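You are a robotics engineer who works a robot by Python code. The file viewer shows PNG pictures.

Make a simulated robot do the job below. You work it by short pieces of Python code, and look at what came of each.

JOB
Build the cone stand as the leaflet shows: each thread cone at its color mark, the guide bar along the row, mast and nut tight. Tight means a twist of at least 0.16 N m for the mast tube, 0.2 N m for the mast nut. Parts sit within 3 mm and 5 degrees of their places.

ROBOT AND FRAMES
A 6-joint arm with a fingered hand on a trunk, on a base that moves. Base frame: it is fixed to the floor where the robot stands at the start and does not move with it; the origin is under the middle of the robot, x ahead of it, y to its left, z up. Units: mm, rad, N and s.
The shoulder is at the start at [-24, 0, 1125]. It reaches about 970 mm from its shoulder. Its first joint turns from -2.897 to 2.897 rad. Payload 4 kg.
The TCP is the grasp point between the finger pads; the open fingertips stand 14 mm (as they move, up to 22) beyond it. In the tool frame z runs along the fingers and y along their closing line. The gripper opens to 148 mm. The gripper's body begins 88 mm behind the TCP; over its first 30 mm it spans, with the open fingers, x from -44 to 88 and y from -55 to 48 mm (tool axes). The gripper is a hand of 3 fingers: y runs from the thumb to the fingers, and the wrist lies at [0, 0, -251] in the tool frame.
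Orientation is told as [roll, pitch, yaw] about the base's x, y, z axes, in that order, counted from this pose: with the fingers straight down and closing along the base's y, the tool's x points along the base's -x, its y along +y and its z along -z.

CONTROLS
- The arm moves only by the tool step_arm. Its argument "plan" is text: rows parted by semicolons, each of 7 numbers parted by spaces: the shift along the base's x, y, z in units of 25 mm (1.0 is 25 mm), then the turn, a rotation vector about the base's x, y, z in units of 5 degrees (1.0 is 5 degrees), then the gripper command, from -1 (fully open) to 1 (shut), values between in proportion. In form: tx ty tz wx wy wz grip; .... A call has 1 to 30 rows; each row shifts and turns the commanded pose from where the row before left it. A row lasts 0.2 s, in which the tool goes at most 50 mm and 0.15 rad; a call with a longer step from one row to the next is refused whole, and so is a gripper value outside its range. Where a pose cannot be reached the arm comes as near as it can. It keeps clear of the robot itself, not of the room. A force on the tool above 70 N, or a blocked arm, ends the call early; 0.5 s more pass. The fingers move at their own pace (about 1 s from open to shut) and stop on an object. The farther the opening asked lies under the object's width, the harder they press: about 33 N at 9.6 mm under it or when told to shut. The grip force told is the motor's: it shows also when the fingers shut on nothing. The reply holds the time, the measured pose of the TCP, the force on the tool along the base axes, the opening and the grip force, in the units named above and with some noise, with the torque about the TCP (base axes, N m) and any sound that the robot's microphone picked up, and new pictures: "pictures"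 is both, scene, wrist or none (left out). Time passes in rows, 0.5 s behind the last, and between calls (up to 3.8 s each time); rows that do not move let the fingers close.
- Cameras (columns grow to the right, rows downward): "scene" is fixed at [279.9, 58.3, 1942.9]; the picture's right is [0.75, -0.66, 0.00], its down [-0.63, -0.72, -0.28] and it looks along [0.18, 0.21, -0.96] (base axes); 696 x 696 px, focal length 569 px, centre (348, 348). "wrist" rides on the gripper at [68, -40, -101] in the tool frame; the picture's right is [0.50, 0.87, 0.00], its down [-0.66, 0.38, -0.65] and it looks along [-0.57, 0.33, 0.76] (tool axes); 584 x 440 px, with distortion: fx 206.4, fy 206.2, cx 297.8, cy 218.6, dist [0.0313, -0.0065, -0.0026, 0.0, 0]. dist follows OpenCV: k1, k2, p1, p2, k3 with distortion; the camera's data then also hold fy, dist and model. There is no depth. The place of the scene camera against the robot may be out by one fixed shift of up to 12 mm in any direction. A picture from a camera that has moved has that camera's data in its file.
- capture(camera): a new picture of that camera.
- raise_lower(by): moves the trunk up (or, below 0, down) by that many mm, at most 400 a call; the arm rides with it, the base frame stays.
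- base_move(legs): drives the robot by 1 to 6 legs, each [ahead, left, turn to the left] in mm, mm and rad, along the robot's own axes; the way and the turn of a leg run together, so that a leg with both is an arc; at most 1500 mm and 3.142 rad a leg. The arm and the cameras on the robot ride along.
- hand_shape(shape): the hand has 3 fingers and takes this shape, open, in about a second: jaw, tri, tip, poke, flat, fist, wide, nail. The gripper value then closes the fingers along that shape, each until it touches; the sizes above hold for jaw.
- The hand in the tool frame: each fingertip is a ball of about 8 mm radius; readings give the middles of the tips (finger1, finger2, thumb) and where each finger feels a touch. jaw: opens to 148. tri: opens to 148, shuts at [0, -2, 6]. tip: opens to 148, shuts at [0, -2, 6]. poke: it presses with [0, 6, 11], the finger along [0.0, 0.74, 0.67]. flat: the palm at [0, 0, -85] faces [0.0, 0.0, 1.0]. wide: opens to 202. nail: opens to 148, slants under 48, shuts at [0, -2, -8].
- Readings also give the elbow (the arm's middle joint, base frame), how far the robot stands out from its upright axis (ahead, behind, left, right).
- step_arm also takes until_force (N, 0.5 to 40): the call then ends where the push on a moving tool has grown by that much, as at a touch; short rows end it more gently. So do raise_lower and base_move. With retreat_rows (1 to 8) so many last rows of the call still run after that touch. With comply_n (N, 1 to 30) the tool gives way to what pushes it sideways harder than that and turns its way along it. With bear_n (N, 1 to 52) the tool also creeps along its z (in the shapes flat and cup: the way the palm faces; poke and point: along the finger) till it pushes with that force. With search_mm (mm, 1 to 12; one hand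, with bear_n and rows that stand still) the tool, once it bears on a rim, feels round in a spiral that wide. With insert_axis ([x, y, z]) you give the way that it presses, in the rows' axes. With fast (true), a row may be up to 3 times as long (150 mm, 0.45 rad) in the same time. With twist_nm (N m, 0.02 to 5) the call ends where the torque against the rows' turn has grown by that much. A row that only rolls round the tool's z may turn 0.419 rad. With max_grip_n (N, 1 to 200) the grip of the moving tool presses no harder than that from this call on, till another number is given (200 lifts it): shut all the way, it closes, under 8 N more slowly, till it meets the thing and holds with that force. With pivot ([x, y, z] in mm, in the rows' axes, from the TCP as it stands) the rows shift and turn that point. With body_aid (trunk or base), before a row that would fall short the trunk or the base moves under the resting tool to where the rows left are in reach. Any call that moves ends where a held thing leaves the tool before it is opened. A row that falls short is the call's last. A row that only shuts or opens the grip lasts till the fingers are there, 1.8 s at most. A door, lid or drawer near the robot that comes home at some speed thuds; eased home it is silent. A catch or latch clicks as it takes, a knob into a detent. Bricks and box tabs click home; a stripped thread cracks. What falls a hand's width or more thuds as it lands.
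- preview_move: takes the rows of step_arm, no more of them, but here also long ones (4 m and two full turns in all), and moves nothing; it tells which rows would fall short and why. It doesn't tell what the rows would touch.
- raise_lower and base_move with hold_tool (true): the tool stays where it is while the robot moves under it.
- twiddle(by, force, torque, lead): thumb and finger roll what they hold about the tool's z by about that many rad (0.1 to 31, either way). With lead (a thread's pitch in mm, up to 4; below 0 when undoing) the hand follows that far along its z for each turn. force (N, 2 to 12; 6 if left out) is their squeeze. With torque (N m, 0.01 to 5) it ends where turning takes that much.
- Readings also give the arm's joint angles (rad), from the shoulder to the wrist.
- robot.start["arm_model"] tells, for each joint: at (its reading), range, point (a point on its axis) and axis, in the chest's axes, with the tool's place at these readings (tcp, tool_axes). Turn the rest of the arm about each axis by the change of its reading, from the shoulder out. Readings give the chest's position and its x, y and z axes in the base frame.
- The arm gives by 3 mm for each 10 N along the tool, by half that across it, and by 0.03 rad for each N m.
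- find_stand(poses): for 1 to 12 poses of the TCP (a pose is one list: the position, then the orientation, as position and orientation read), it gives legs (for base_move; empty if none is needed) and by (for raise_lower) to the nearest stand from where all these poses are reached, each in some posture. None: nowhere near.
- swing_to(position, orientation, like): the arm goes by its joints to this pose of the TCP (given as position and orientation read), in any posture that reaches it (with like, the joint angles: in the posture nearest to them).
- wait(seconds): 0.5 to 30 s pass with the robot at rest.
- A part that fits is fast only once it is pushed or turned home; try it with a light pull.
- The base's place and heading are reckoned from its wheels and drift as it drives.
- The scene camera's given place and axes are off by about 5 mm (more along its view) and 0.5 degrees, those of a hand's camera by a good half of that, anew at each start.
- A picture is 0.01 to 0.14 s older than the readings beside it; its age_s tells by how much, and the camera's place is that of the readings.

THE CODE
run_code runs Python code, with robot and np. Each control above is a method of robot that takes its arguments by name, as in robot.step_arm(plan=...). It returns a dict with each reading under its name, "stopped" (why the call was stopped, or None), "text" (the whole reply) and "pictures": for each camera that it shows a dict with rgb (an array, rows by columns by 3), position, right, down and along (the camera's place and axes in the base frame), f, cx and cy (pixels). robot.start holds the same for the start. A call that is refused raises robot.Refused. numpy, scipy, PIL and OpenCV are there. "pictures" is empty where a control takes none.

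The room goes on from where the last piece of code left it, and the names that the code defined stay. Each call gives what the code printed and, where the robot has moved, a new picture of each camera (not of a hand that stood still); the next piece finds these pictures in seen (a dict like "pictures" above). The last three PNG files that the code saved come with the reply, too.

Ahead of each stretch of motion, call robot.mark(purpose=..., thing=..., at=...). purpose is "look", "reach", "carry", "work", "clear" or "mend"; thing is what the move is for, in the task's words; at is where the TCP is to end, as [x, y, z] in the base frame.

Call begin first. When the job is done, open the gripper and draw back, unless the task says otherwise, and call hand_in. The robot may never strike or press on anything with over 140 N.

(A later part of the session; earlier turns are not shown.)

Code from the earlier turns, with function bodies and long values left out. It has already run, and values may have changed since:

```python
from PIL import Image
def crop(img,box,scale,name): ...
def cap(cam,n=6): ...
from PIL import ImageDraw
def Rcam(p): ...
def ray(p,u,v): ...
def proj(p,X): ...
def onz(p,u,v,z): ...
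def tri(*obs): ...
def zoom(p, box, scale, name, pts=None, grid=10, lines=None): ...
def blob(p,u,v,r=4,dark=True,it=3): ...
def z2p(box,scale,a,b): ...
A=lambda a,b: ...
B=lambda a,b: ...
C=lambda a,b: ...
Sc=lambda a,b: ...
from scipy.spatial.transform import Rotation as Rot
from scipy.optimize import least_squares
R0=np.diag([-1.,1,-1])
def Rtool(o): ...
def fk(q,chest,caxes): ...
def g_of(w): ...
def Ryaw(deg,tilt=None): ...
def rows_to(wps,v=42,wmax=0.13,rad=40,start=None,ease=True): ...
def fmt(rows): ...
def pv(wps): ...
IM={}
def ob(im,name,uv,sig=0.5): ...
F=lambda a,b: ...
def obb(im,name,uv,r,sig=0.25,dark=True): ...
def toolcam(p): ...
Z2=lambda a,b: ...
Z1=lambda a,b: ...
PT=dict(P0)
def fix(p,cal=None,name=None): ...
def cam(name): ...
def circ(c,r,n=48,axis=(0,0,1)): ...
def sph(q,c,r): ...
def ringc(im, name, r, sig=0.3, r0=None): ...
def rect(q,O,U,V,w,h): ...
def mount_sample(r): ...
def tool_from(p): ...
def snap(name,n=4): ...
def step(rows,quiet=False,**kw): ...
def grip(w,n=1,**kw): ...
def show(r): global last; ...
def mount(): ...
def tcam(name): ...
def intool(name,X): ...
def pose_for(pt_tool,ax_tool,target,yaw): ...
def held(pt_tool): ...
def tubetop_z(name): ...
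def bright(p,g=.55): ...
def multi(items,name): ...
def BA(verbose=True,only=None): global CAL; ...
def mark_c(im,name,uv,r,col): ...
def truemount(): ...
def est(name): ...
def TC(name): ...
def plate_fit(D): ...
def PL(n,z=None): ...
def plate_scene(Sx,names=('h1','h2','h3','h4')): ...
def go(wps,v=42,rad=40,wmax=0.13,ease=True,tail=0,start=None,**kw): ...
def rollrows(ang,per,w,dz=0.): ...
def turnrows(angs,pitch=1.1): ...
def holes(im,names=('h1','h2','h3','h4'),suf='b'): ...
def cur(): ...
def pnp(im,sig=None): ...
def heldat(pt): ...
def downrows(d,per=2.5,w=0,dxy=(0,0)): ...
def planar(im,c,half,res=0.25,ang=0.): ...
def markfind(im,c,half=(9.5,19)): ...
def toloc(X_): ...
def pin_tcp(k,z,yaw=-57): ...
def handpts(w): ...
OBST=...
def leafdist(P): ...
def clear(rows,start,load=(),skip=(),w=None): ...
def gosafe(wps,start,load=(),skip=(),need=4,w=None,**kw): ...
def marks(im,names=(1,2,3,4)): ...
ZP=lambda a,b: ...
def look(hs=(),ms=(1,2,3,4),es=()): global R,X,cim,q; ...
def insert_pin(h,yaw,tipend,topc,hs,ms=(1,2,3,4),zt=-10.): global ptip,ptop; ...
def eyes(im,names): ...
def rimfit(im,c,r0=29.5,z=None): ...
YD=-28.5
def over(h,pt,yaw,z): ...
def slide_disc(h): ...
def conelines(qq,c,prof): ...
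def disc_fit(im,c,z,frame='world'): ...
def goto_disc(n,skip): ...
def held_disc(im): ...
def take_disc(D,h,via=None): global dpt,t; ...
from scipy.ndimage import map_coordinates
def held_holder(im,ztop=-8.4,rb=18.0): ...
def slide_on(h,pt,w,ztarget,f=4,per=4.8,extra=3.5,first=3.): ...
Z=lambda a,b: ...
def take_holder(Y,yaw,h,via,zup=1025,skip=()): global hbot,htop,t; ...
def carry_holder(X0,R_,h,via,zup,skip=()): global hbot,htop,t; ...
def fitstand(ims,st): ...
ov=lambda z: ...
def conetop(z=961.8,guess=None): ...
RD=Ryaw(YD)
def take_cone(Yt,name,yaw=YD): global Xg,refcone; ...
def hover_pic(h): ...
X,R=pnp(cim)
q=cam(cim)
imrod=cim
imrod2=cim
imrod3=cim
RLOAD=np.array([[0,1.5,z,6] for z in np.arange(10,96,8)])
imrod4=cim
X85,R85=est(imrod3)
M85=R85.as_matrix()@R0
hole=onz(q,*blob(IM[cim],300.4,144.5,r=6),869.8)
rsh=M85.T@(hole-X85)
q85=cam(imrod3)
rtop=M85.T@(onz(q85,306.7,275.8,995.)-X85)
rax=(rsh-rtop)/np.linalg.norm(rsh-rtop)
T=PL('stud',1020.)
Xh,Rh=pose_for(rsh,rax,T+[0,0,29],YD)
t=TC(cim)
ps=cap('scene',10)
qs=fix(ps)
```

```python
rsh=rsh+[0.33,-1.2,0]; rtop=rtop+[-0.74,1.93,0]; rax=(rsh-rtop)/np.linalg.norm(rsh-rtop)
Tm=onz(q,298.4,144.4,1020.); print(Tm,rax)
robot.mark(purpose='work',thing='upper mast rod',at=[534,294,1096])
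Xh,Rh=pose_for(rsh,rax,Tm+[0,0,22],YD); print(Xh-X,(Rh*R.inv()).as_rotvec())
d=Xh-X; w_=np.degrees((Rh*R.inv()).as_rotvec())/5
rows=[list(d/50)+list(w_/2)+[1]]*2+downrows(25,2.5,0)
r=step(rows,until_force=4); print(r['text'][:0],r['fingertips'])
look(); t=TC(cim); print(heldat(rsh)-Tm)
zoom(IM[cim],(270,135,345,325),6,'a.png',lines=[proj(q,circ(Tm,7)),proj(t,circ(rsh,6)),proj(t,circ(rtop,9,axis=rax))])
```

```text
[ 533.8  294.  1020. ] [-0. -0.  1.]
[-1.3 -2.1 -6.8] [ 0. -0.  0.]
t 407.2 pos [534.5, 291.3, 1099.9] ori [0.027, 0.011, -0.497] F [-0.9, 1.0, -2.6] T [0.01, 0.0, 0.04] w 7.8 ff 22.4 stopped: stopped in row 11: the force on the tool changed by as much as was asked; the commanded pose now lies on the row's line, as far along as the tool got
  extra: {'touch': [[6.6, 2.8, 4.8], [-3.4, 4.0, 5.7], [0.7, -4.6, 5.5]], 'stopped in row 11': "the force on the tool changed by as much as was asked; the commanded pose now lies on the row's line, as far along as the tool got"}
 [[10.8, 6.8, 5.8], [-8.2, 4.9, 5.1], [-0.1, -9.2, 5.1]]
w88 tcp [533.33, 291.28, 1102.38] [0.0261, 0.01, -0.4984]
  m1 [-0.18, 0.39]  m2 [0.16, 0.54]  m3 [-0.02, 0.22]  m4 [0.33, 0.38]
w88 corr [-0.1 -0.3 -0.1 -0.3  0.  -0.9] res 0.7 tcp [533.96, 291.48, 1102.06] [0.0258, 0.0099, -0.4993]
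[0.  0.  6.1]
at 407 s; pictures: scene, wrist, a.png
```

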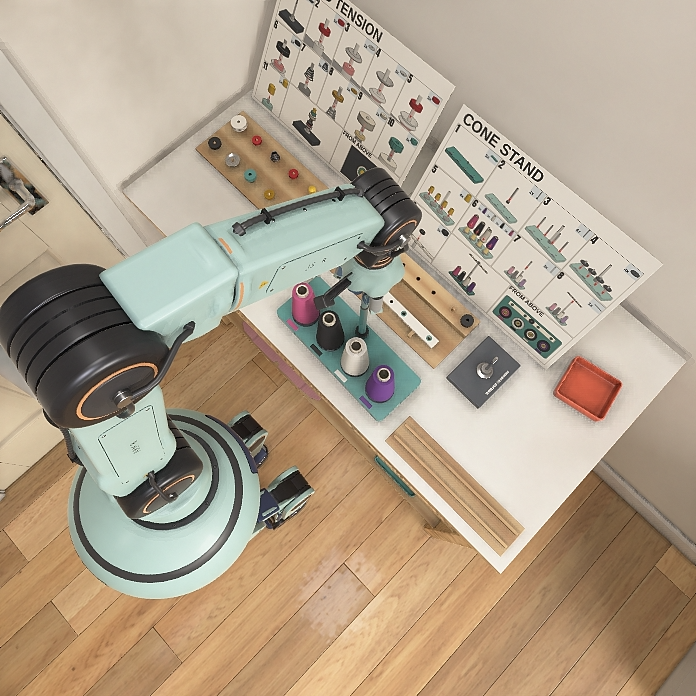

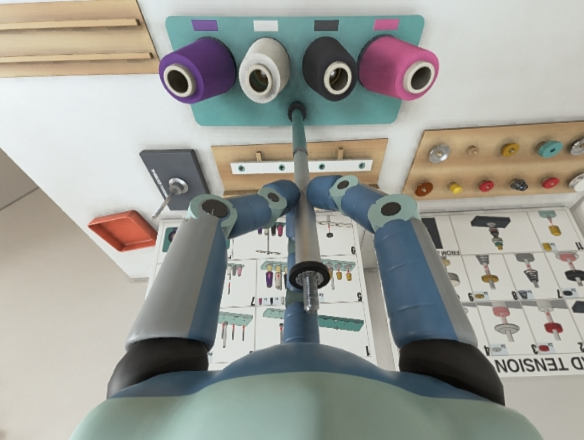

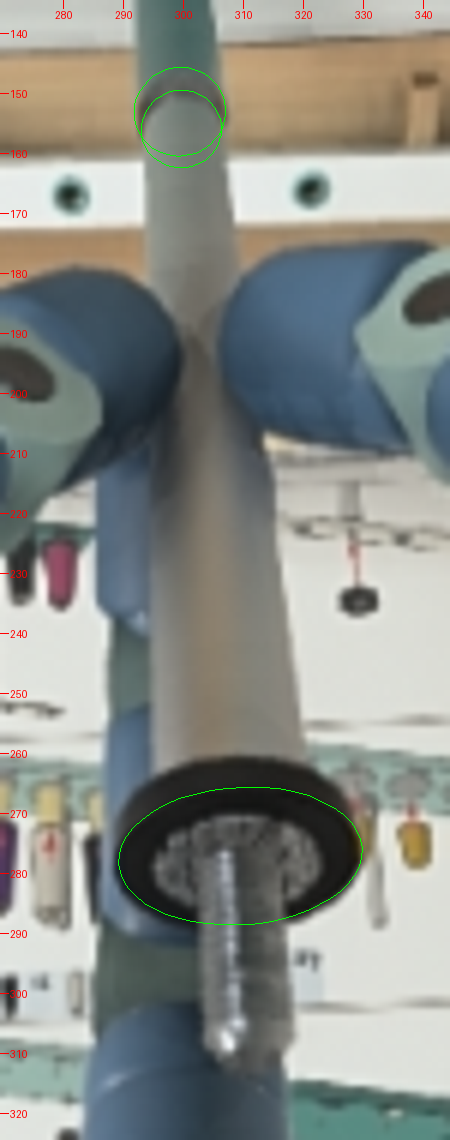

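```python
r=step(downrows(12,1.5,0),until_force=18); print(r['fingertips'],r.get('heard'))
look(); t=TC(cim); print(heldat(rsh)-Tm)
zoom(IM[cim],(270,135,345,325),6,'a.png',lines=[proj(q,circ(Tm,7)),proj(t,circ(rtop,9,axis=rax))])
```

```text
t 409.3 pos [534.9, 290.1, 1094.7] ori [0.028, 0.007, -0.498] F [0.0, 0.4, 10.2] T [0.01, -0.01, -0.01] w 7.9 ff 22.2 stopped: None
  extra: {'touch': [[7.1, 4.4, 4.7], [-3.8, 4.0, 5.0], [1.9, -4.1, 5.2]], 'heard': 'snap'}
[[10.2, 7.2, 5.7], [-8.2, 4.9, 5.1], [-0.1, -9.2, 5.1]] snap
w89 tcp [533.99, 291.1, 1094.8] [0.0289, 0.0086, -0.4979]
  m1 [-0.43, 0.94]  m2 [-0.02, 1.2]  m3 [-0.22, 1.02]  m4 [0.07, 1.51]
w89 corr [ 0.1 -0.9  0.5 -0.8 -0.1 -1. ] res 0.8 tcp [534.82, 290.63, 1095.05] [0.0283, 0.0081, -0.4989]
[ 1.1 -0.8 -0.9]
at 409 s; pictures: scene, wrist, a.png
```

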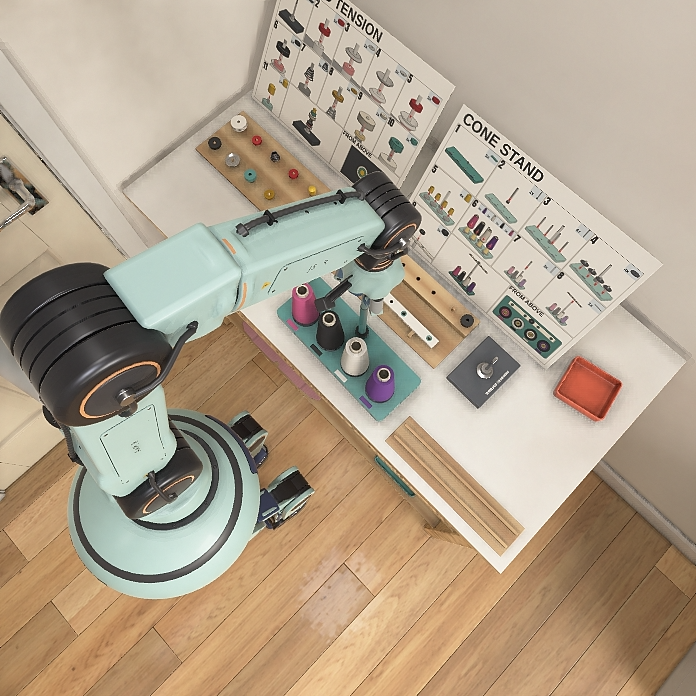

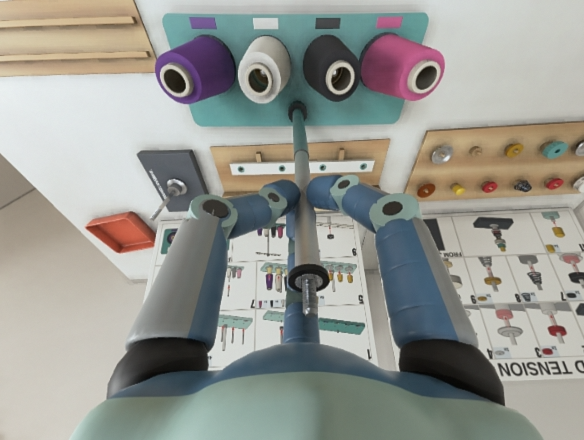

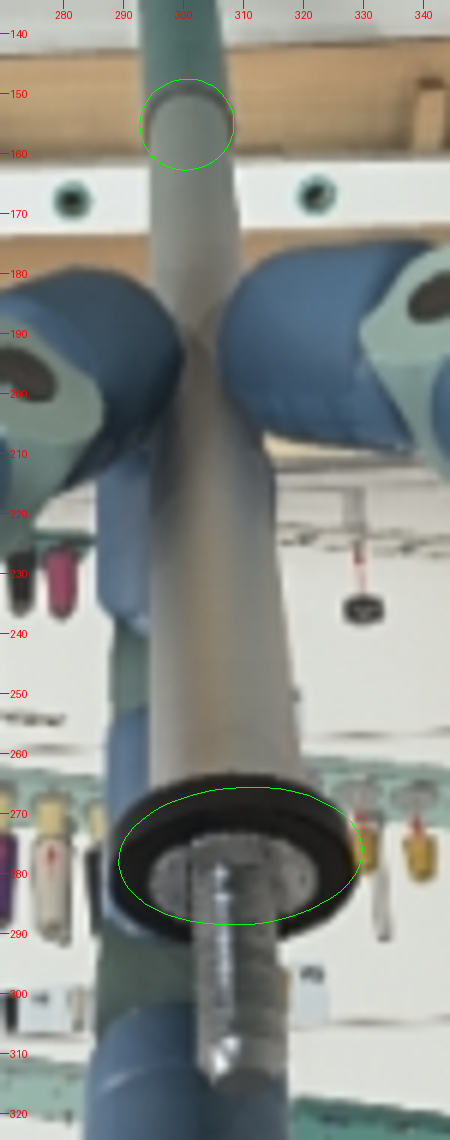

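```python
ims=[]
for im,z in((imrod2,870.9),(imrod,870.9),(cim,870.9)):
    g,Xp,ins=planar(im,(625,305,z),(55,135),res=0.25); ims.append(np.rot90(g[::-1],-1)[:, :])
o=Image.fromarray(np.vstack(ims).clip(0,255).astype(np.uint8)); print(o.size); 
d=ImageDraw.Draw(o)
for k in range(3):
    for y in range(180,440,20): d.text(((y-170)*4-8,k*441+2),str(y),fill=(255,0,0)); d.line([((y-170)*4,k*441+12),((y-170)*4,k*441+20)],fill=(255,0,0))
    for x in range(580,680,10): d.text((2,k*441+(x-570)*4-5),str(x),fill=(255,0,0)); d.line([(22,k*441+(x-570)*4),(30,k*441+(x-570)*4)],fill=(255,0,0))
o.save('a.png')
print(robot.start['arm_model'])
```

```text
(1081, 1323)
{'at': [-0.67143, -0.02269, 0.0, 1.79926, -0.08657, 1.26205, -0.87738], 'range': [[-2.86234, 2.86234], [-1.46608, 2.05949], [0.0, 0.0], [0.03491, 2.56563], [-2.86234, 2.86234], [-2.00713, 2.00713], [-3.00197, 3.00197]], 'point': [[30.0, 0.0, -167.5], [30.0, 0.0, 0.0], [28.0, -1.6, 112.3], [53.1, 18.4, 375.2], [144.0, 90.5, 389.8], [324.1, 233.7, 341.8], [333.3, 233.7, 272.4]], 'axis': [[0.0, 0.0, -1.0], [-0.6221, 0.7829, 0.0], [0.0, 0.0, 0.0], [-0.6221, 0.7829, 0.0], [0.7664, 0.609, -0.2043], [-0.6336, 0.769, -0.0846], [0.1323, 0.0, -0.9912]], 'slides': [False, False, False, False, False, False, False], 'tcp': [357.2, 233.7, 93.3], 'tool_axes': [[-0.9912, 0.0, -0.1323], [0.0, 1.0, 0.0], [0.1323, 0.0, -0.9912]]}
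at 409 s; pictures: a.png
```

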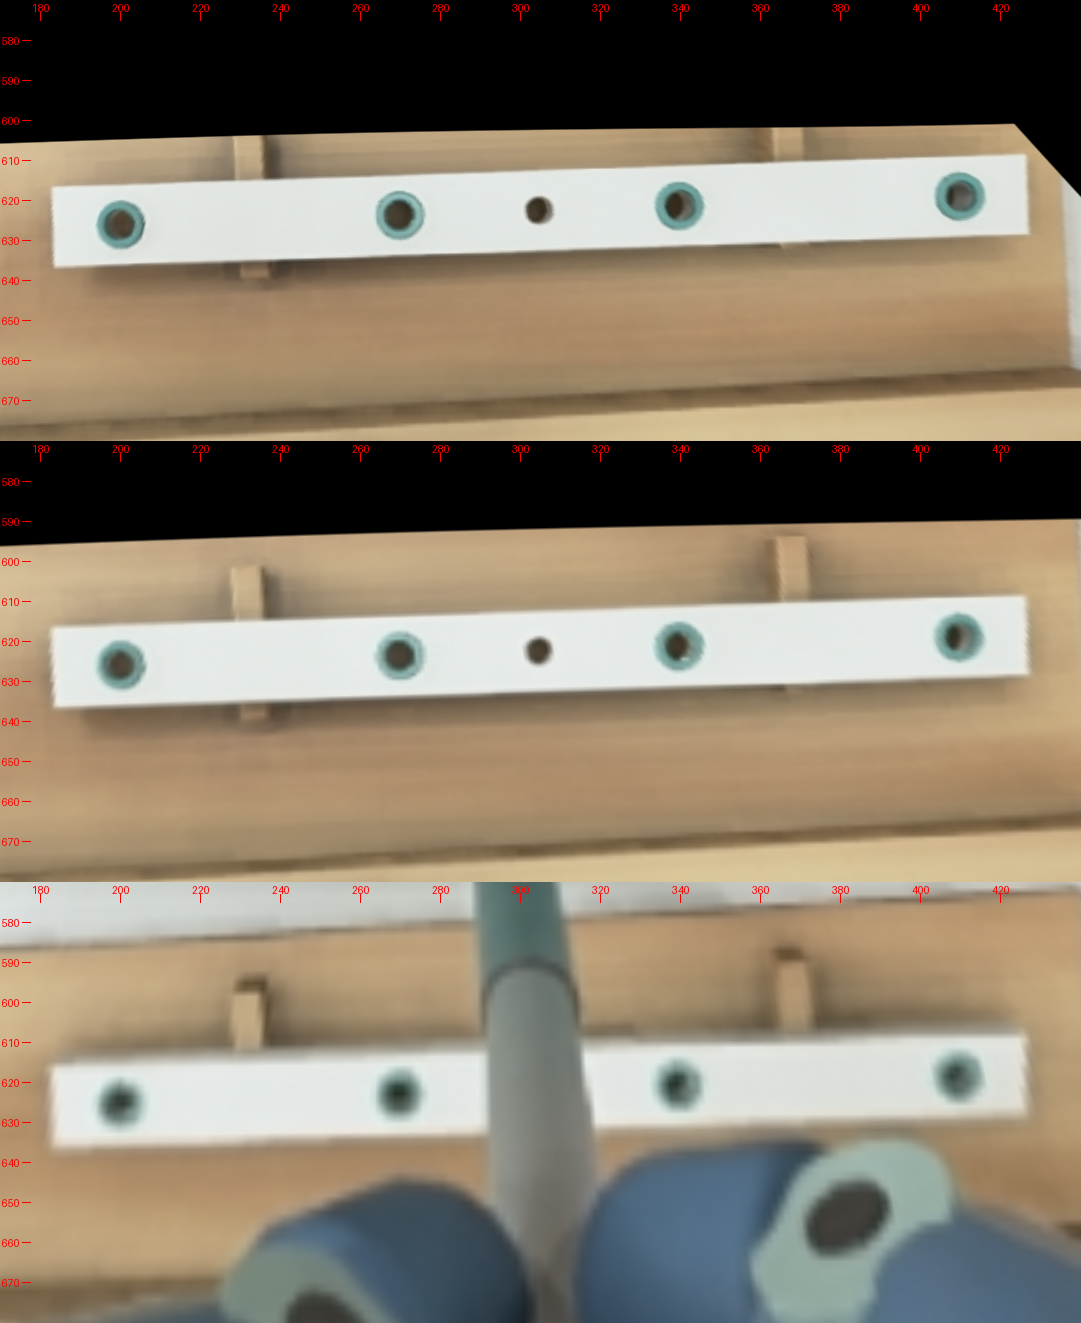

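```python
AM=robot.start['arm_model']
def fk(qj,cpos,cax):
    Rm=np.eye(3);p=np.zeros(3);pts=[];axs=[]
    for i in range(7):
        P=Rm@np.array(AM['point'][i])+p; a=Rm@np.array(AM['axis'][i]); pts.append(P); axs.append(a)
        if np.linalg.norm(a)>.5:
            Q=Rot.from_rotvec(a/np.linalg.norm(a)*(qj[i]-AM['at'][i])).as_matrix(); Rm=Q@Rm; p=Q@(p-P)+P
    C=np.array(cax).T; W=lambda v:C@v+np.array(cpos)
    return np.array([W(v) for v in pts]),np.array([C@a for a in axs]),W(Rm@np.array(AM['tcp'])+p),C@Rm@np.array(AM['tool_axes']).T
J=last['joint angles']; P,A,tc,TA=fk(J,last['chest position'],last['chest axes']); print(P,tc,last['position'],last['elbow'])
ps=cap('scene',6); qs=fix(ps)
n=np.cross(A[4],A[5]); n*=np.sign(n[2])
L=[proj(qs,circ(P[5]+A[5]*s,38,axis=A[5])) for s in(-40,40)]
for d in (60,120,180):
    c=P[5]-A[4]*d; L.append(proj(qs,np.array([c+a*A[5]*30+b*n*35 for a,b in[(1,1),(1,-1),(-1,-1),(-1,1),(1,1)]])))
zoom(ps,(100,150,440,380),3.2,'a.png',lines=L,grid=20)
```

```text
[[ 102.   297.7  958.5]
 [ 124.1  297.8 1124.5]
 [ 140.8  297.8 1235.6]
 [ 217.4  296.3 1489.2]
 [ 331.7  291.7 1464.9]
 [ 533.1  283.2 1344. ]
 [ 533.6  285.2 1274. ]] [ 534.8  290.3 1093.4] [534.9, 290.1, 1094.7] [218.4, 295.1, 1491.2]
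at 409 s; pictures: a.png
```

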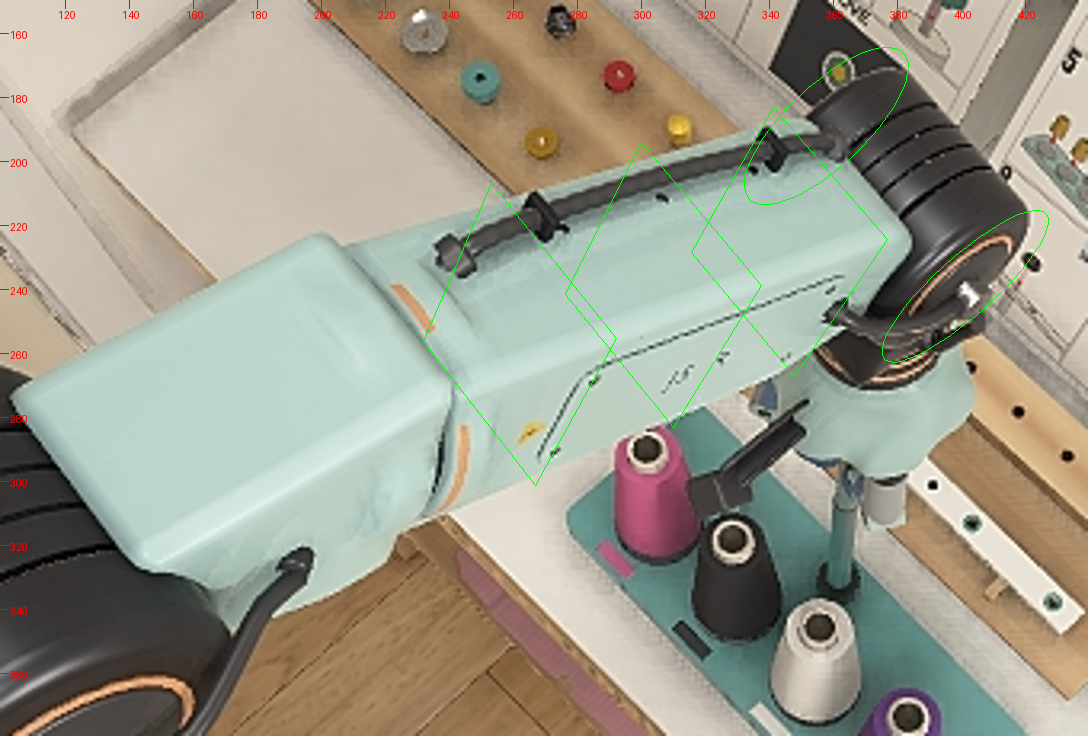

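```python
def ik(Xt,Rt,q0):
    Mt=Rt.as_matrix()@R0; idx=[0,1,3,4,5,6]
    def res(v):
        qj=np.zeros(7); qj[idx]=v; P,A,tc,TA=fk(qj,last['chest position'],last['chest axes']); return np.r_[tc-Xt,300*Rot.from_matrix(TA@Mt.T).as_rotvec()]
    s=least_squares(res,np.array(q0)[idx]); qj=np.zeros(7); qj[idx]=s.x; return qj,np.abs(s.fun).max()
def segd(a,b,c,d):
    s=np.linspace(0,1,60)[:,None]; U=a+s*(b-a); V=c+s*(d-c); return np.linalg.norm(U[:,None]-V[None],axis=2).min()
def armclear(Xt,Rt,segs):
    qj,e=ik(np.array(Xt,float),Rt,last['joint angles']); P,A,tc,TA=fk(qj,last['chest position'],last['chest axes'])
    return np.round(qj,2).tolist(),round(e,1),[(round(segd(P[4],P[5],*s)),round(segd(P[5],tc-TA[:,2]*95,*s))) for s in segs]
MAST=(PL('stud',870.),PL('stud',1160.))
for pit in (0,.08,.12,.16,.2):
    print(pit,armclear([628.6,295,874.5],Rot.from_rotvec([0,pit,0])*Ryaw(-88),[MAST]))
```

```text
0 ([0.01, 0.58, 0.0, 1.81, 0.0, 0.62, -0.04], np.float64(0.0), [(56, 94)])
0.08 ([0.01, 0.61, 0.0, 1.73, 0.0, 0.74, -0.04], np.float64(0.0), [(68, 102)])
0.12 ([0.01, 0.63, 0.0, 1.69, 0.0, 0.8, -0.04], np.float64(0.0), [(73, 106)])
0.16 ([0.01, 0.66, 0.0, 1.65, 0.0, 0.86, -0.04], np.float64(0.0), [(78, 109)])
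0.2 ([0.01, 0.68, 0.0, 1.61, 0.0, 0.92, -0.04], np.float64(0.0), [(82, 113)])
at 409 s; pictures: none, as the robot has not moved
```

```python
OBST['mast']=(*PL('stud')[:2],7,1160); OBST['collar']=(*PL('stud')[:2],0,0); del OBST['collar']
robot.mark(purpose='clear',thing='upper mast rod',at=[620,295,1125])
r=step([[0,0,3/25,0,0,0,1],[0,0,0,0,0,0,g_of(52)]]); look()
robot.mark(purpose='reach',thing='guide bar',at=[629,295,874])
RB=Rot.from_rotvec([0,.08,0])*Ryaw(-88.1); MB=RB.as_matrix()@R0
ub=(PT['e1']-PT['e4']); ub[2]=0; ub/=np.linalg.norm(ub); print(np.degrees(np.arctan2(ub[1],ub[0])))
G=np.r_[PT['bc'][:2],869.]-10*ub; Xg=G-MB@np.array([0,-6,5.5]); print(Xg)
wps=[((X[0]+8,X[1]+1,1122),RD,54),((600,295,1132),RD,54),((640,295,1125),Rot.from_rotvec([0,.08,0])*Ryaw(-80),54),((636,295,1000),RB,52),(Xg+[1,0,38],RB,52)]
rows,_=rows_to(wps,start=(X,R),v=36,rad=[12,20,25,40]); print(len(rows)); clear(rows,(X,R))
Xi,Ri=X.copy(),R
for k,rw in enumerate(rows):
    Xi=Xi+np.array(rw[:3])*25; Ri=Rot.from_rotvec(np.radians(np.array(rw[3:6])*5))*Ri
    if k%3==2: print(k,Xi,armclear(Xi,Ri,[MAST])[2],end=' '); clear([[0]*6+[rw[6]]],(Xi,Ri))
```

```text
t 410.6 pos [535.6, 291.1, 1092.7] ori [0.025, 0.01, -0.498] F [-0.1, -0.3, 0.3] T [0.0, -0.01, 0.0] w 53.9 ff 0.1 stopped: None
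w90 tcp [534.49, 289.59, 1094.73] [0.0261, 0.0093, -0.4991]
  m1 [0.89, -0.77]  m2 [1.42, -0.62]  m3 [1.09, -1.08]  m4 [1.29, -0.69]
w90 corr [-1.   0.6 -0.1  0.3  0.6 -0.7] res 1.2 tcp [534.18, 290.8, 1094.39] [0.0261, 0.0101, -0.4998]
91.93066929336997
[629. 295. 874.]
17
clearance {'mast': (12, 1)}
2 [ 593.9  294.5 1130.1] [(229, 88)] clearance {}
5 [ 616.2  295.  1129.1] [(237, 106)] clearance {}
8 [ 631.1  295.  1124.2] [(240, 119)] clearance {'mast': (27, 0)}
11 [ 637.8  295.  1055.1] [(186, 111)] clearance {'mast': (27, 0)}
14 [632.5 295.  947.8] [(108, 106)] clearance {'mast': (21, 0)}
at 411 s; pictures: scene, wrist
```

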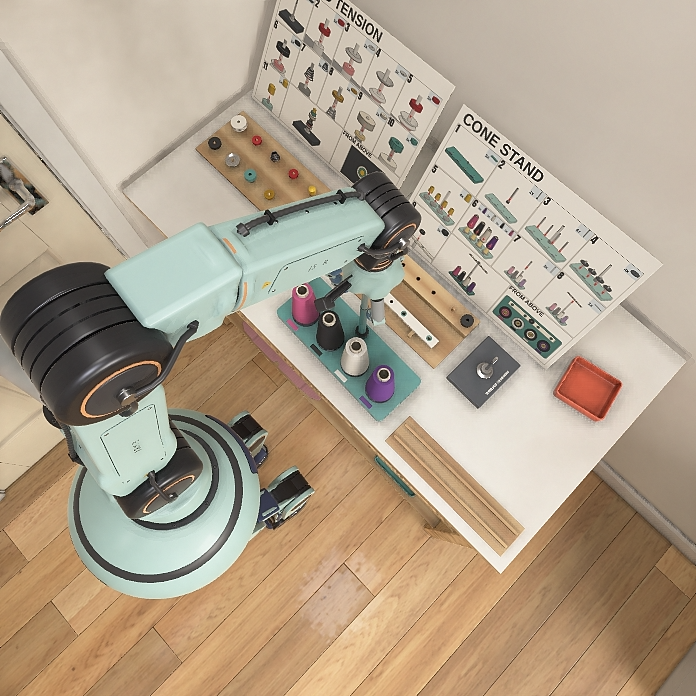

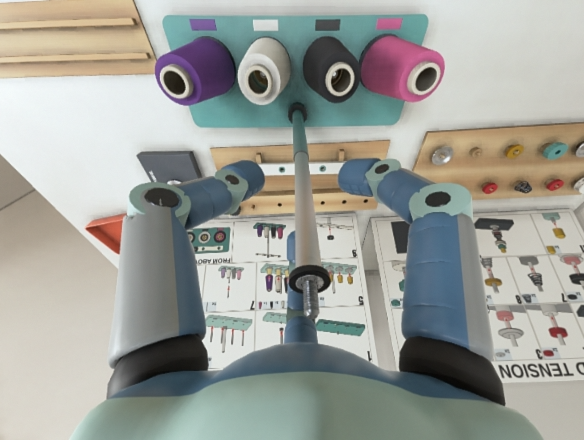

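```python
immast=cim
robot.mark(purpose='clear',thing='upper mast rod',at=[600,295,1132])
robot.mark(purpose='reach',thing='guide bar',at=[629,295,874])
r=gosafe(wps,(X,R),v=28,rad=[12,20,25,40])
look(ms=(),es=('e1','e2','e3','e4','bc')); print(X,Xg)
def barlines(qq,c,u,nrm=np.array([0,0,1.])):
    v=np.cross(nrm,u); return [proj(qq,np.vstack([np.linspace(c+a*122*u+b*10*v,c+a2*122*u+b2*10*v,30) for (a,b),(a2,b2) in zip([(1,1),(1,-1),(-1,-1),(-1,1)],[(1,-1),(-1,-1),(-1,1),(1,1)])]))]
zoom(IM[cim],(150,0,500,300),3,'a.png',lines=barlines(q,PT['bc'],ub),grid=20)
```

```text
clearance {'mast': (12, 1)}
t 415.0 pos [630.1, 295.1, 910.0] ori [-0.081, 0.001, -1.532] F [0.7, 0.0, 0.7] T [0.01, -0.04, 0.02] w 51.1 ff 0.0 stopped: None
w91 tcp [629.13, 294.45, 911.78] [-0.0844, 0.0007, -1.5342]
  e2 [0.81, 0.31]  e3 [0.69, 0.26]  e4 [0.41, 0.11]  bc [0.69, 0.32]
w91 corr [-0.5 -0.1 -0.1 -0.1  0.2  0.1] res 0.3 tcp [629.32, 294.93, 911.52] [-0.0845, 0.0006, -1.534]
[629.3 294.9 911.5] [629. 295. 874.]
at 415 s; pictures: scene, wrist, a.png
```

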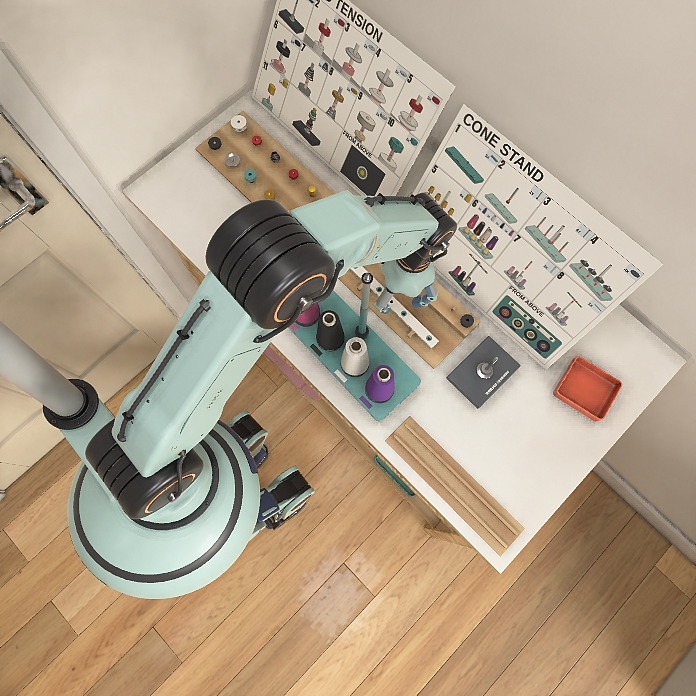

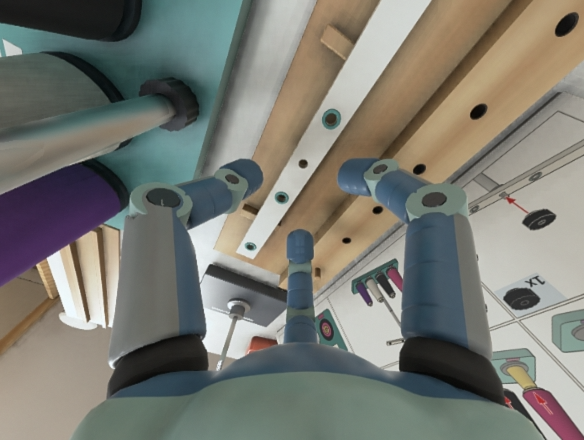

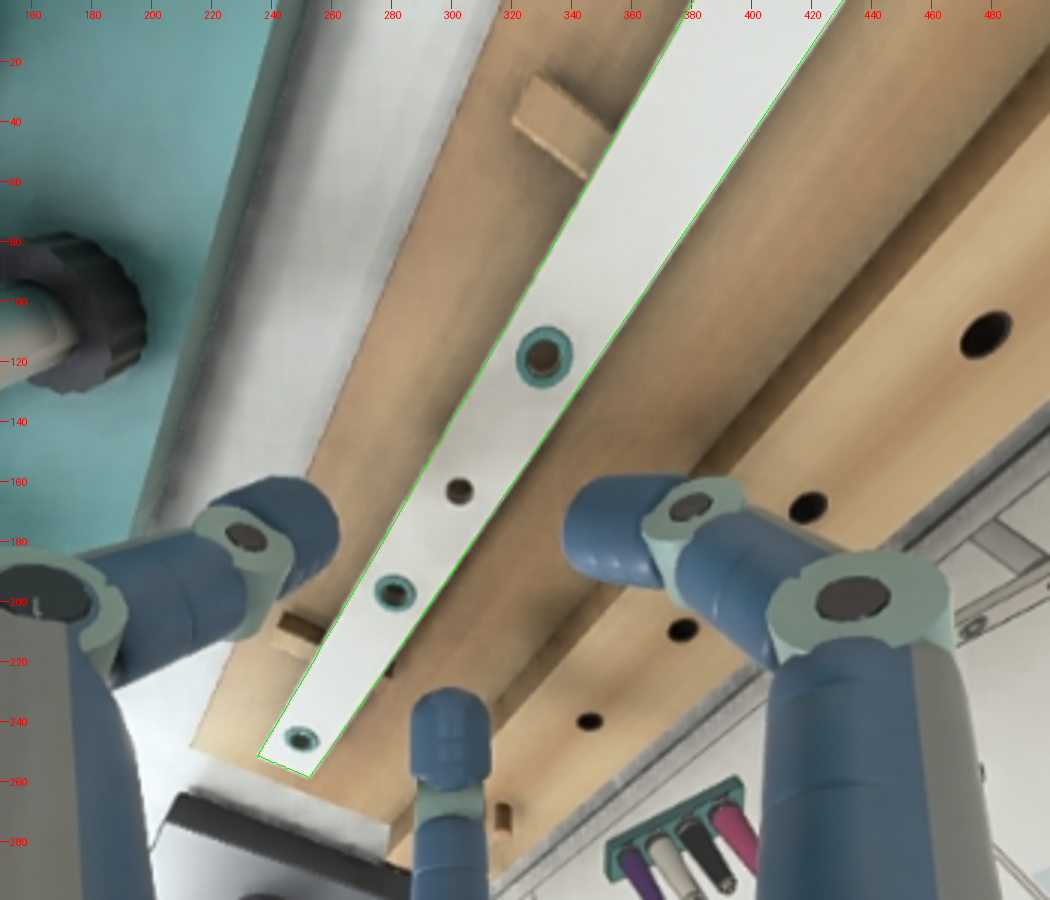

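```python
r=gosafe([(Xg,RB,50)],(X,R),v=16)
look(ms=(),es=('e2','e3','e4','bc')); print(X-Xg); imbar0=cim
ftp=np.array(last['fingertips']); print((R.as_matrix()@R0@ftp.T).T+X)
zoom(IM[cim],(200,60,420,300),4,'a.png',lines=barlines(q,PT['bc'],ub),grid=20)
```

```text
clearance {'mast': (19, 4)}
t 416.4 pos [630.9, 296.2, 872.6] ori [-0.072, 0.001, -1.533] F [0.3, 0.3, 0.1] T [-0.01, -0.04, 0.0] w 48.7 ff 0.0 stopped: None
w92 tcp [629.35, 295.04, 873.66] [-0.071, 0.0028, -1.5336]
  e2 [1.75, -1.65]  e3 [1.25, -1.12]  e4 [1.0, -0.96]  bc [1.45, -1.29]
w92 corr [-0.4 -0.9  0.5 -0.4  0.1 -0.1] res 0.2 tcp [629.69, 294.65, 873.96] [-0.071, 0.0024, -1.5337]
[ 0.6 -0.4 -0. ]
[[645.5 323.8 867.7]
 [647.6 266.3 867.1]
 [595.8 293.3 869.9]]
at 416 s; pictures: scene, wrist, a.png
```

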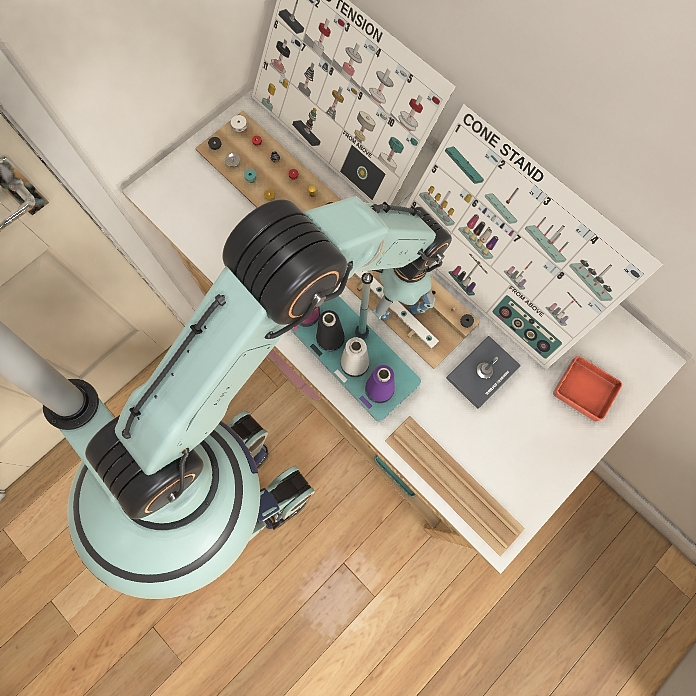

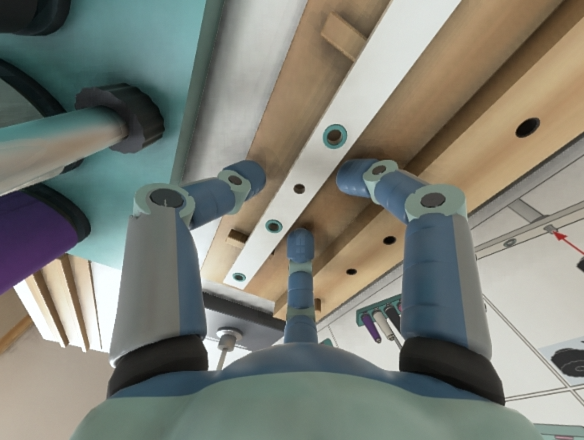

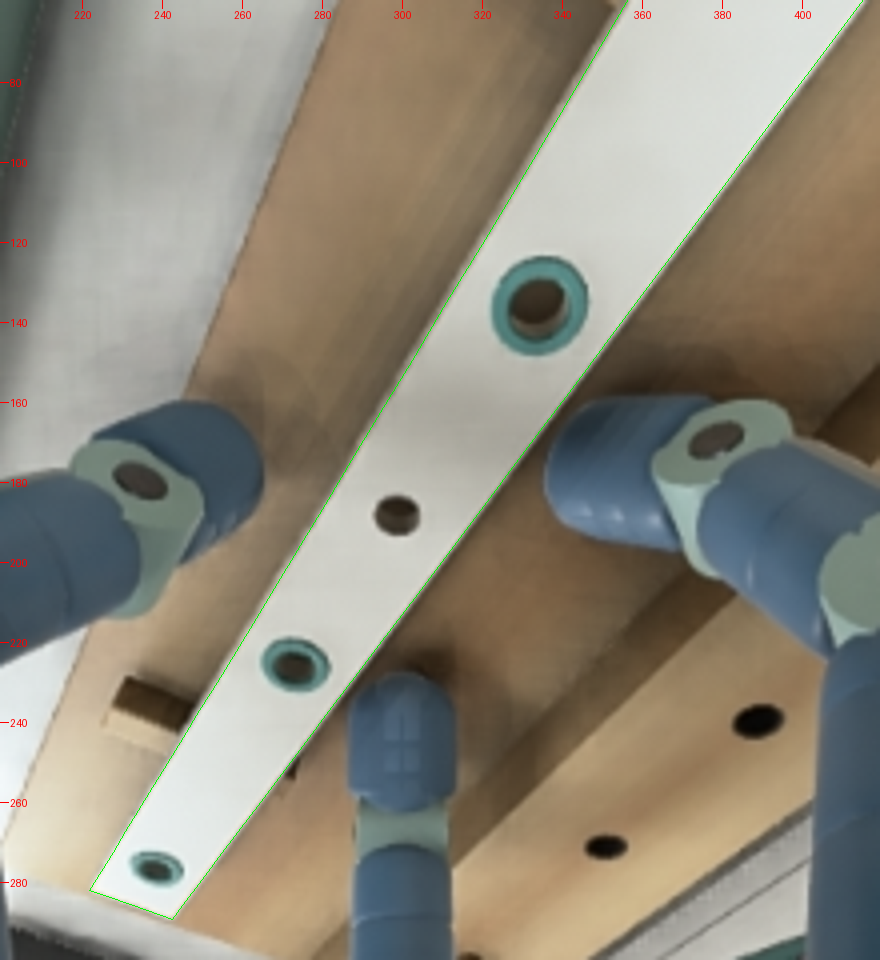

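```python
r=grip(12,max_grip_n=16); print(r['fingertips'])
look(ms=()); imbar1=cim; t=TC(cim)
Xb,Rb=est(imbar0); Mb=Rb.as_matrix()@R0
bC=Mb.T@(PT['bc']-Xb); bU=Mb.T@ub; bN=Mb.T@np.array([0,0,1.]); print(bC,bU,bN)
zoom(IM[cim],(200,60,420,300),4,'a.png',lines=barlines(t,bC,bU,bN)+[proj(t,circ(bC,3.3,axis=bN))],grid=20)
```

```text
t 417.7 pos [630.8, 296.2, 872.7] ori [-0.072, 0.001, -1.533] F [0.4, 0.2, 0.5] T [0.02, 0.01, 0.0] w 25.1 ff 16.0 stopped: None
  extra: {'mean force': [0.1, 0.13, 0.31], 'touch': [[5.2, 6.1, 1.7], [-5.3, 3.9, 1.8], [-0.4, -15.5, 5.0]]}
[[7.4, 9.1, 1.1], [-6.9, 8.6, 0.7], [-0.1, -20.5, 5.8]]
w93 tcp [629.2, 295.04, 873.78] [-0.0705, 0.0028, -1.5336]
[10.4 -6.8  3.7] [1. 0. 0.] [ 0.  -0.1 -1. ]
at 418 s; pictures: scene, wrist, a.png
```

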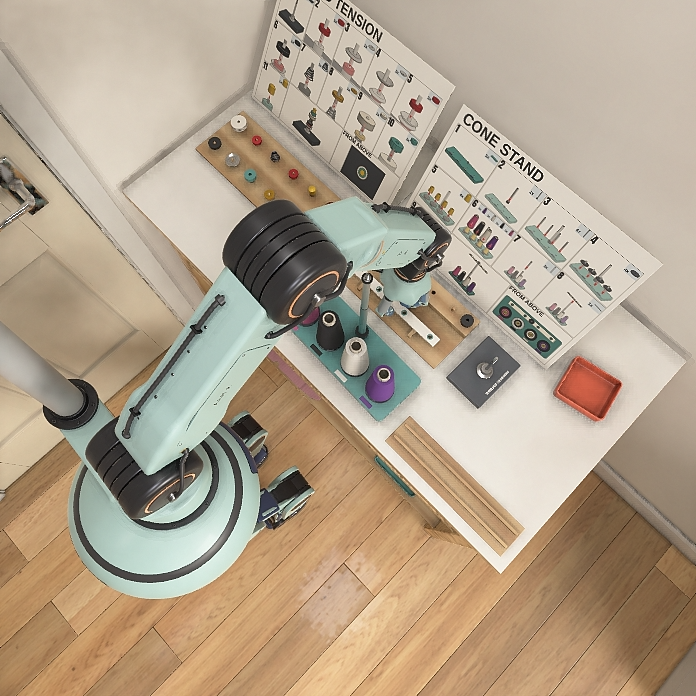

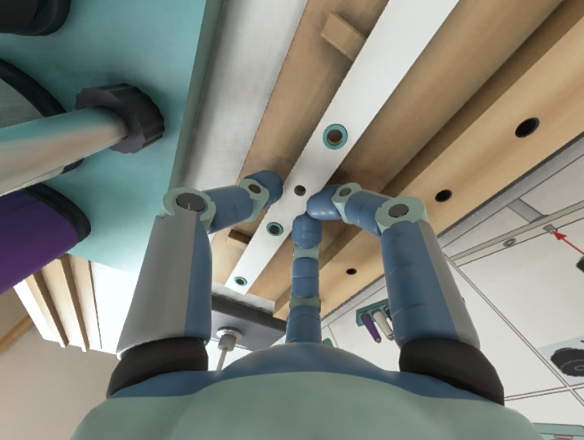

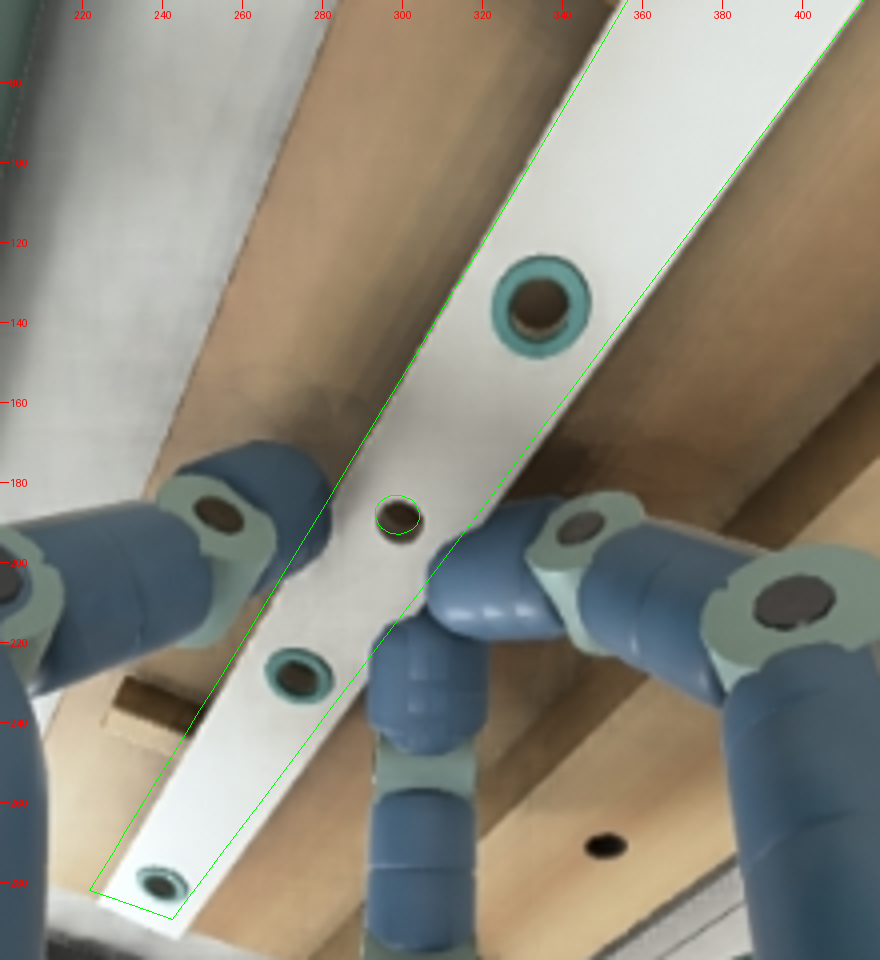

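```python
def fitbar(im,C,U,N,show_=True,srange=(-118,100)):
    t=TC(im); rgb=IM[im]['rgb'].astype(np.float32); gmin=rgb.min(2); teal=rgb[...,1]-rgb[...,0]
    Rb_=Rot.from_matrix(np.c_[U,np.cross(N,U),N]); C=np.array(C,float)
    smp=lambda g,uv:map_coordinates(g,[uv[:,1],uv[:,0]],order=1,mode='nearest')
    ins=lambda uv:(uv[:,0].min()>1)&(uv[:,0].max()<582)&(uv[:,1].min()>1)&(uv[:,1].max()<438)
    for it in range(4):
        Mx=Rb_.as_matrix(); Wd=lambda p:np.atleast_2d(p)@Mx.T+C; E=[]; span=2.6 if it<2 else 1.3
        for s0,r0 in[(-105,6),(-35,6),(35,6),(0,3.3)]:
            for a in np.radians(np.arange(0,360,15)):
                d=np.array([np.cos(a),np.sin(a),0]); rr=np.linspace(r0-span*.6,r0+span*.9,41); uv=proj(t,Wd(np.array([s0,0,0])+rr[:,None]*d))
                if not ins(uv): continue
                v=smp(rgb[...,0],uv); k=np.argmax(np.gradient(v))
                if 2<k<38 and v[-1]>140 and v[-1]-v.min()>35: E.append((0,s0,r0,uv[k]))
        for s in np.arange(*srange,4):
            for sg in(-1,1):
                rr=np.linspace(10-span,10+span,41); uv=proj(t,Wd(np.c_[0*rr+s,sg*rr,0*rr]))
                if not ins(uv): continue
                v=smp(gmin,uv); k=np.argmin(np.gradient(v)); px=smp(rgb[...,2]-rgb[...,0],uv)
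                if 2<k<38 and v[0]>140 and v[0]-v[-1]>30 and px.max()<15: E.append((1,sg,10,uv[k]))
        rays=np.array([ray(t,*e[3])[1] for e in E]); O=t['position']
        def res(x):
            Mx=(Rot.from_rotvec(x[3:6]/100)*Rb_).as_matrix(); c=C+x[:3]; o=Mx.T@(O-c); d=rays@Mx; P=o+d*(-o[2]/d[:,2])[:,None]; out=[]
            for e,p,dd in zip(E,P,d):
                if e[0]==0: out.append(np.hypot(p[0]-e[1],p[1])-e[2]-x[6 if e[1] else 7])
                else:
                    f=p[1]*e[1]-10-x[8]
                    if o[1]*e[1]>10: f-=x[9]*abs(dd[1]/dd[2])
                    out.append(f)
            return np.r_[out,(x[6:9]-[0,0,0])*[.5,.5,2],(x[9]-2)*.3]
        s=least_squares(res,np.r_[np.zeros(9),2.],loss='soft_l1',f_scale=.15); C=C+s.x[:3]; Rb_=Rot.from_rotvec(s.x[3:6]/100)*Rb_
    Mx=Rb_.as_matrix(); print(im,'bar C',np.round(C,2).tolist(),'U',np.round(Mx[:,0],3).tolist(),'N',np.round(Mx[:,2],3).tolist(),len(E),'rms',round(s.fun.std(),2),np.round(s.x[6:],2).tolist())
    return C,Mx[:,0],Mx[:,2]
print(np.round(bU,3).tolist(),np.round(bN,3).tolist())
B0=fitbar(imbar0,bC,bU,bN)
B1=fitbar(imbar1,bC+[0,0,-1.1],(Rot.from_rotvec([0,-.025,0])).apply(bU),(Rot.from_rotvec([0,-.025,0])).apply(bN))
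zoom(IM[imbar1],(200,60,420,300),4,'a.png',lines=barlines(t,*B1)+[proj(t,circ(B1[0],3.3,axis=B1[2]))],grid=20)
```

```text
[1.0, 0.004, 0.002] [0.002, -0.071, -0.997]
w92 bar C [10.36, -6.66, 3.57] U [1.0, 0.003, -0.001] N [-0.001, -0.077, -0.997] 193 rms 0.26 [-0.0, 0.1, 0.02, 1.82]
w93 bar C [10.67, -6.46, 1.43] U [1.0, -0.012, 0.016] N [0.013, -0.168, -0.986] 171 rms 0.18 [0.03, 0.15, 0.06, 1.91]
at 418 s; pictures: a.png
```

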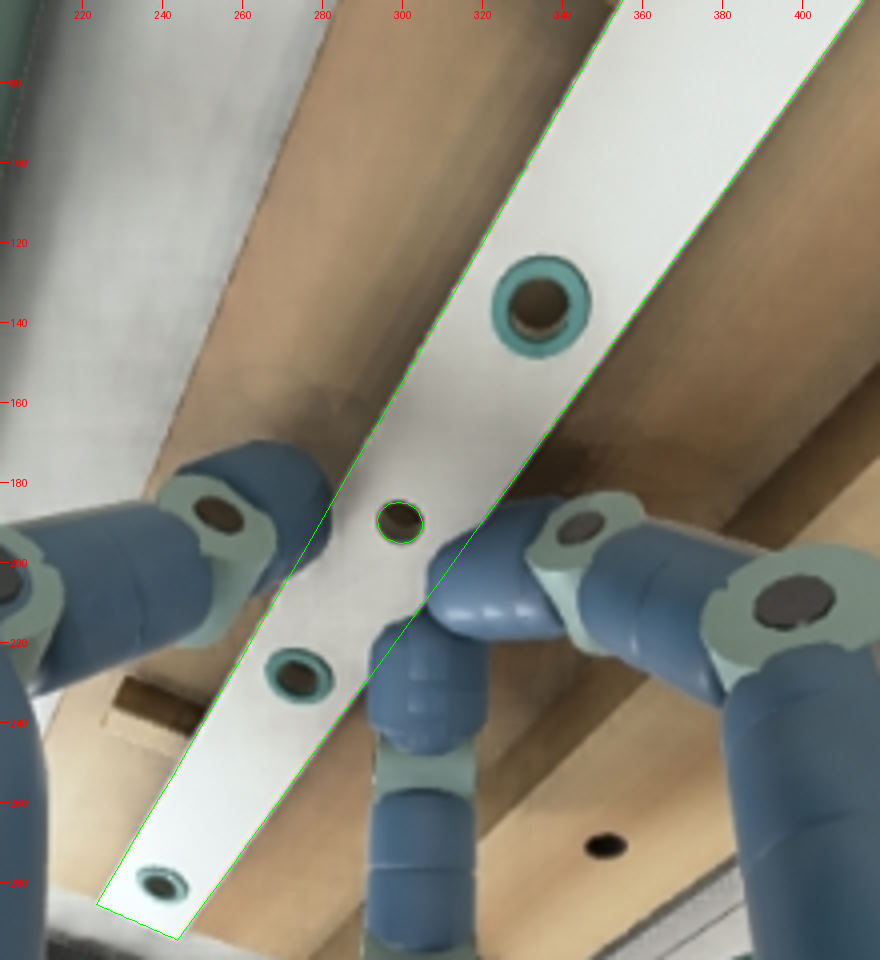

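```python
qm=cam(immast); S=PL('stud')
multi([(IM[immast],(280,255,340,325),10,[proj(qm,circ([S[0],S[1],z],r_)) for z,r_ in((1145.2,9),(1145.2,6),(1159.7,3))])],'b.png')
rowdir=PL('h1')-PL('h4'); rowdir/=np.linalg.norm(rowdir); print(np.degrees(np.arctan2(rowdir[1],rowdir[0])))
def barpose(B,target,u=None):
    u=rowdir if u is None else u; C,U,N=B; Wm=np.c_[u,np.cross([0,0,1.],u),[0,0,1.]]; Mt=Wm@np.c_[U,np.cross(N,U),N].T
    return np.array(target)-Mt@C,Rot.from_matrix(Mt@R0)
Xh,Rh=barpose(B1,[S[0],S[1],1172.]); print(Xh,Rh.as_euler('xyz'))
BLOAD=np.array([[*(B1[0]+s*B1[1]+b*np.cross(B1[2],B1[1])-2*B1[2]),2] for s in np.arange(-120,121,5) for b in(-8,0,8)])
robot.mark(purpose='carry',thing='guide bar',at=[float(round(v)) for v in Xh-[0,0,22]])
wps=[((X[0]+1,X[1],X[2]+60),R,12),((X[0]+4,X[1],1190),Rh,12),((Xh[0]+12,Xh[1],1192),Rh,12),(Xh,Rh,12)]
rows,_=rows_to(wps,start=(X,R),v=32,rad=[20,35,8]); print(robot.preview_move(plan=fmt(rows))['text'])
rows=[[0,0,4/25,0,0,0,g_of(12)]]
r=gosafe(wps,(X,R),load=BLOAD,w=25,v=30,rad=[20,35,8])
look(); t=TC(cim); B2=fitbar(cim,*B1)
zoom(IM[cim],(220,60,400,260),5,'a.png',lines=barlines(t,*B2)+[proj(q,circ([S[0],S[1],z],r_)) for z,r_ in((1020,7),(1145.2,9),(1159.7,3))],grid=20)
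print(heldat(B2[0])-[S[0],S[1],1159.7])
```

```text
91.45881901263577
[ 541.1  283.8 1172.2] [-0.2  0.  -1.6]
every row is in reach
fingertips at the last pose, as now bent (base frame): [[550.0, 290.0, 1169.0], [550.0, 276.0, 1169.0], [520.0, 283.0, 1169.0]]
clearance {'mast': (3, 15)}
Traceback (most recent call last):
  File "code121", line 13, in <module>
    r=gosafe(wps,(X,R),load=BLOAD,w=25,v=30,rad=[20,35,8])
  File "code45", line 41, in gosafe
    if c<need: raise RuntimeError('too close')
               ^^^^^^^^^^^^^^^^^^^^^^^^^^^^^^^
RuntimeError: too close
at 418 s; pictures: scene, wrist, b.png
```

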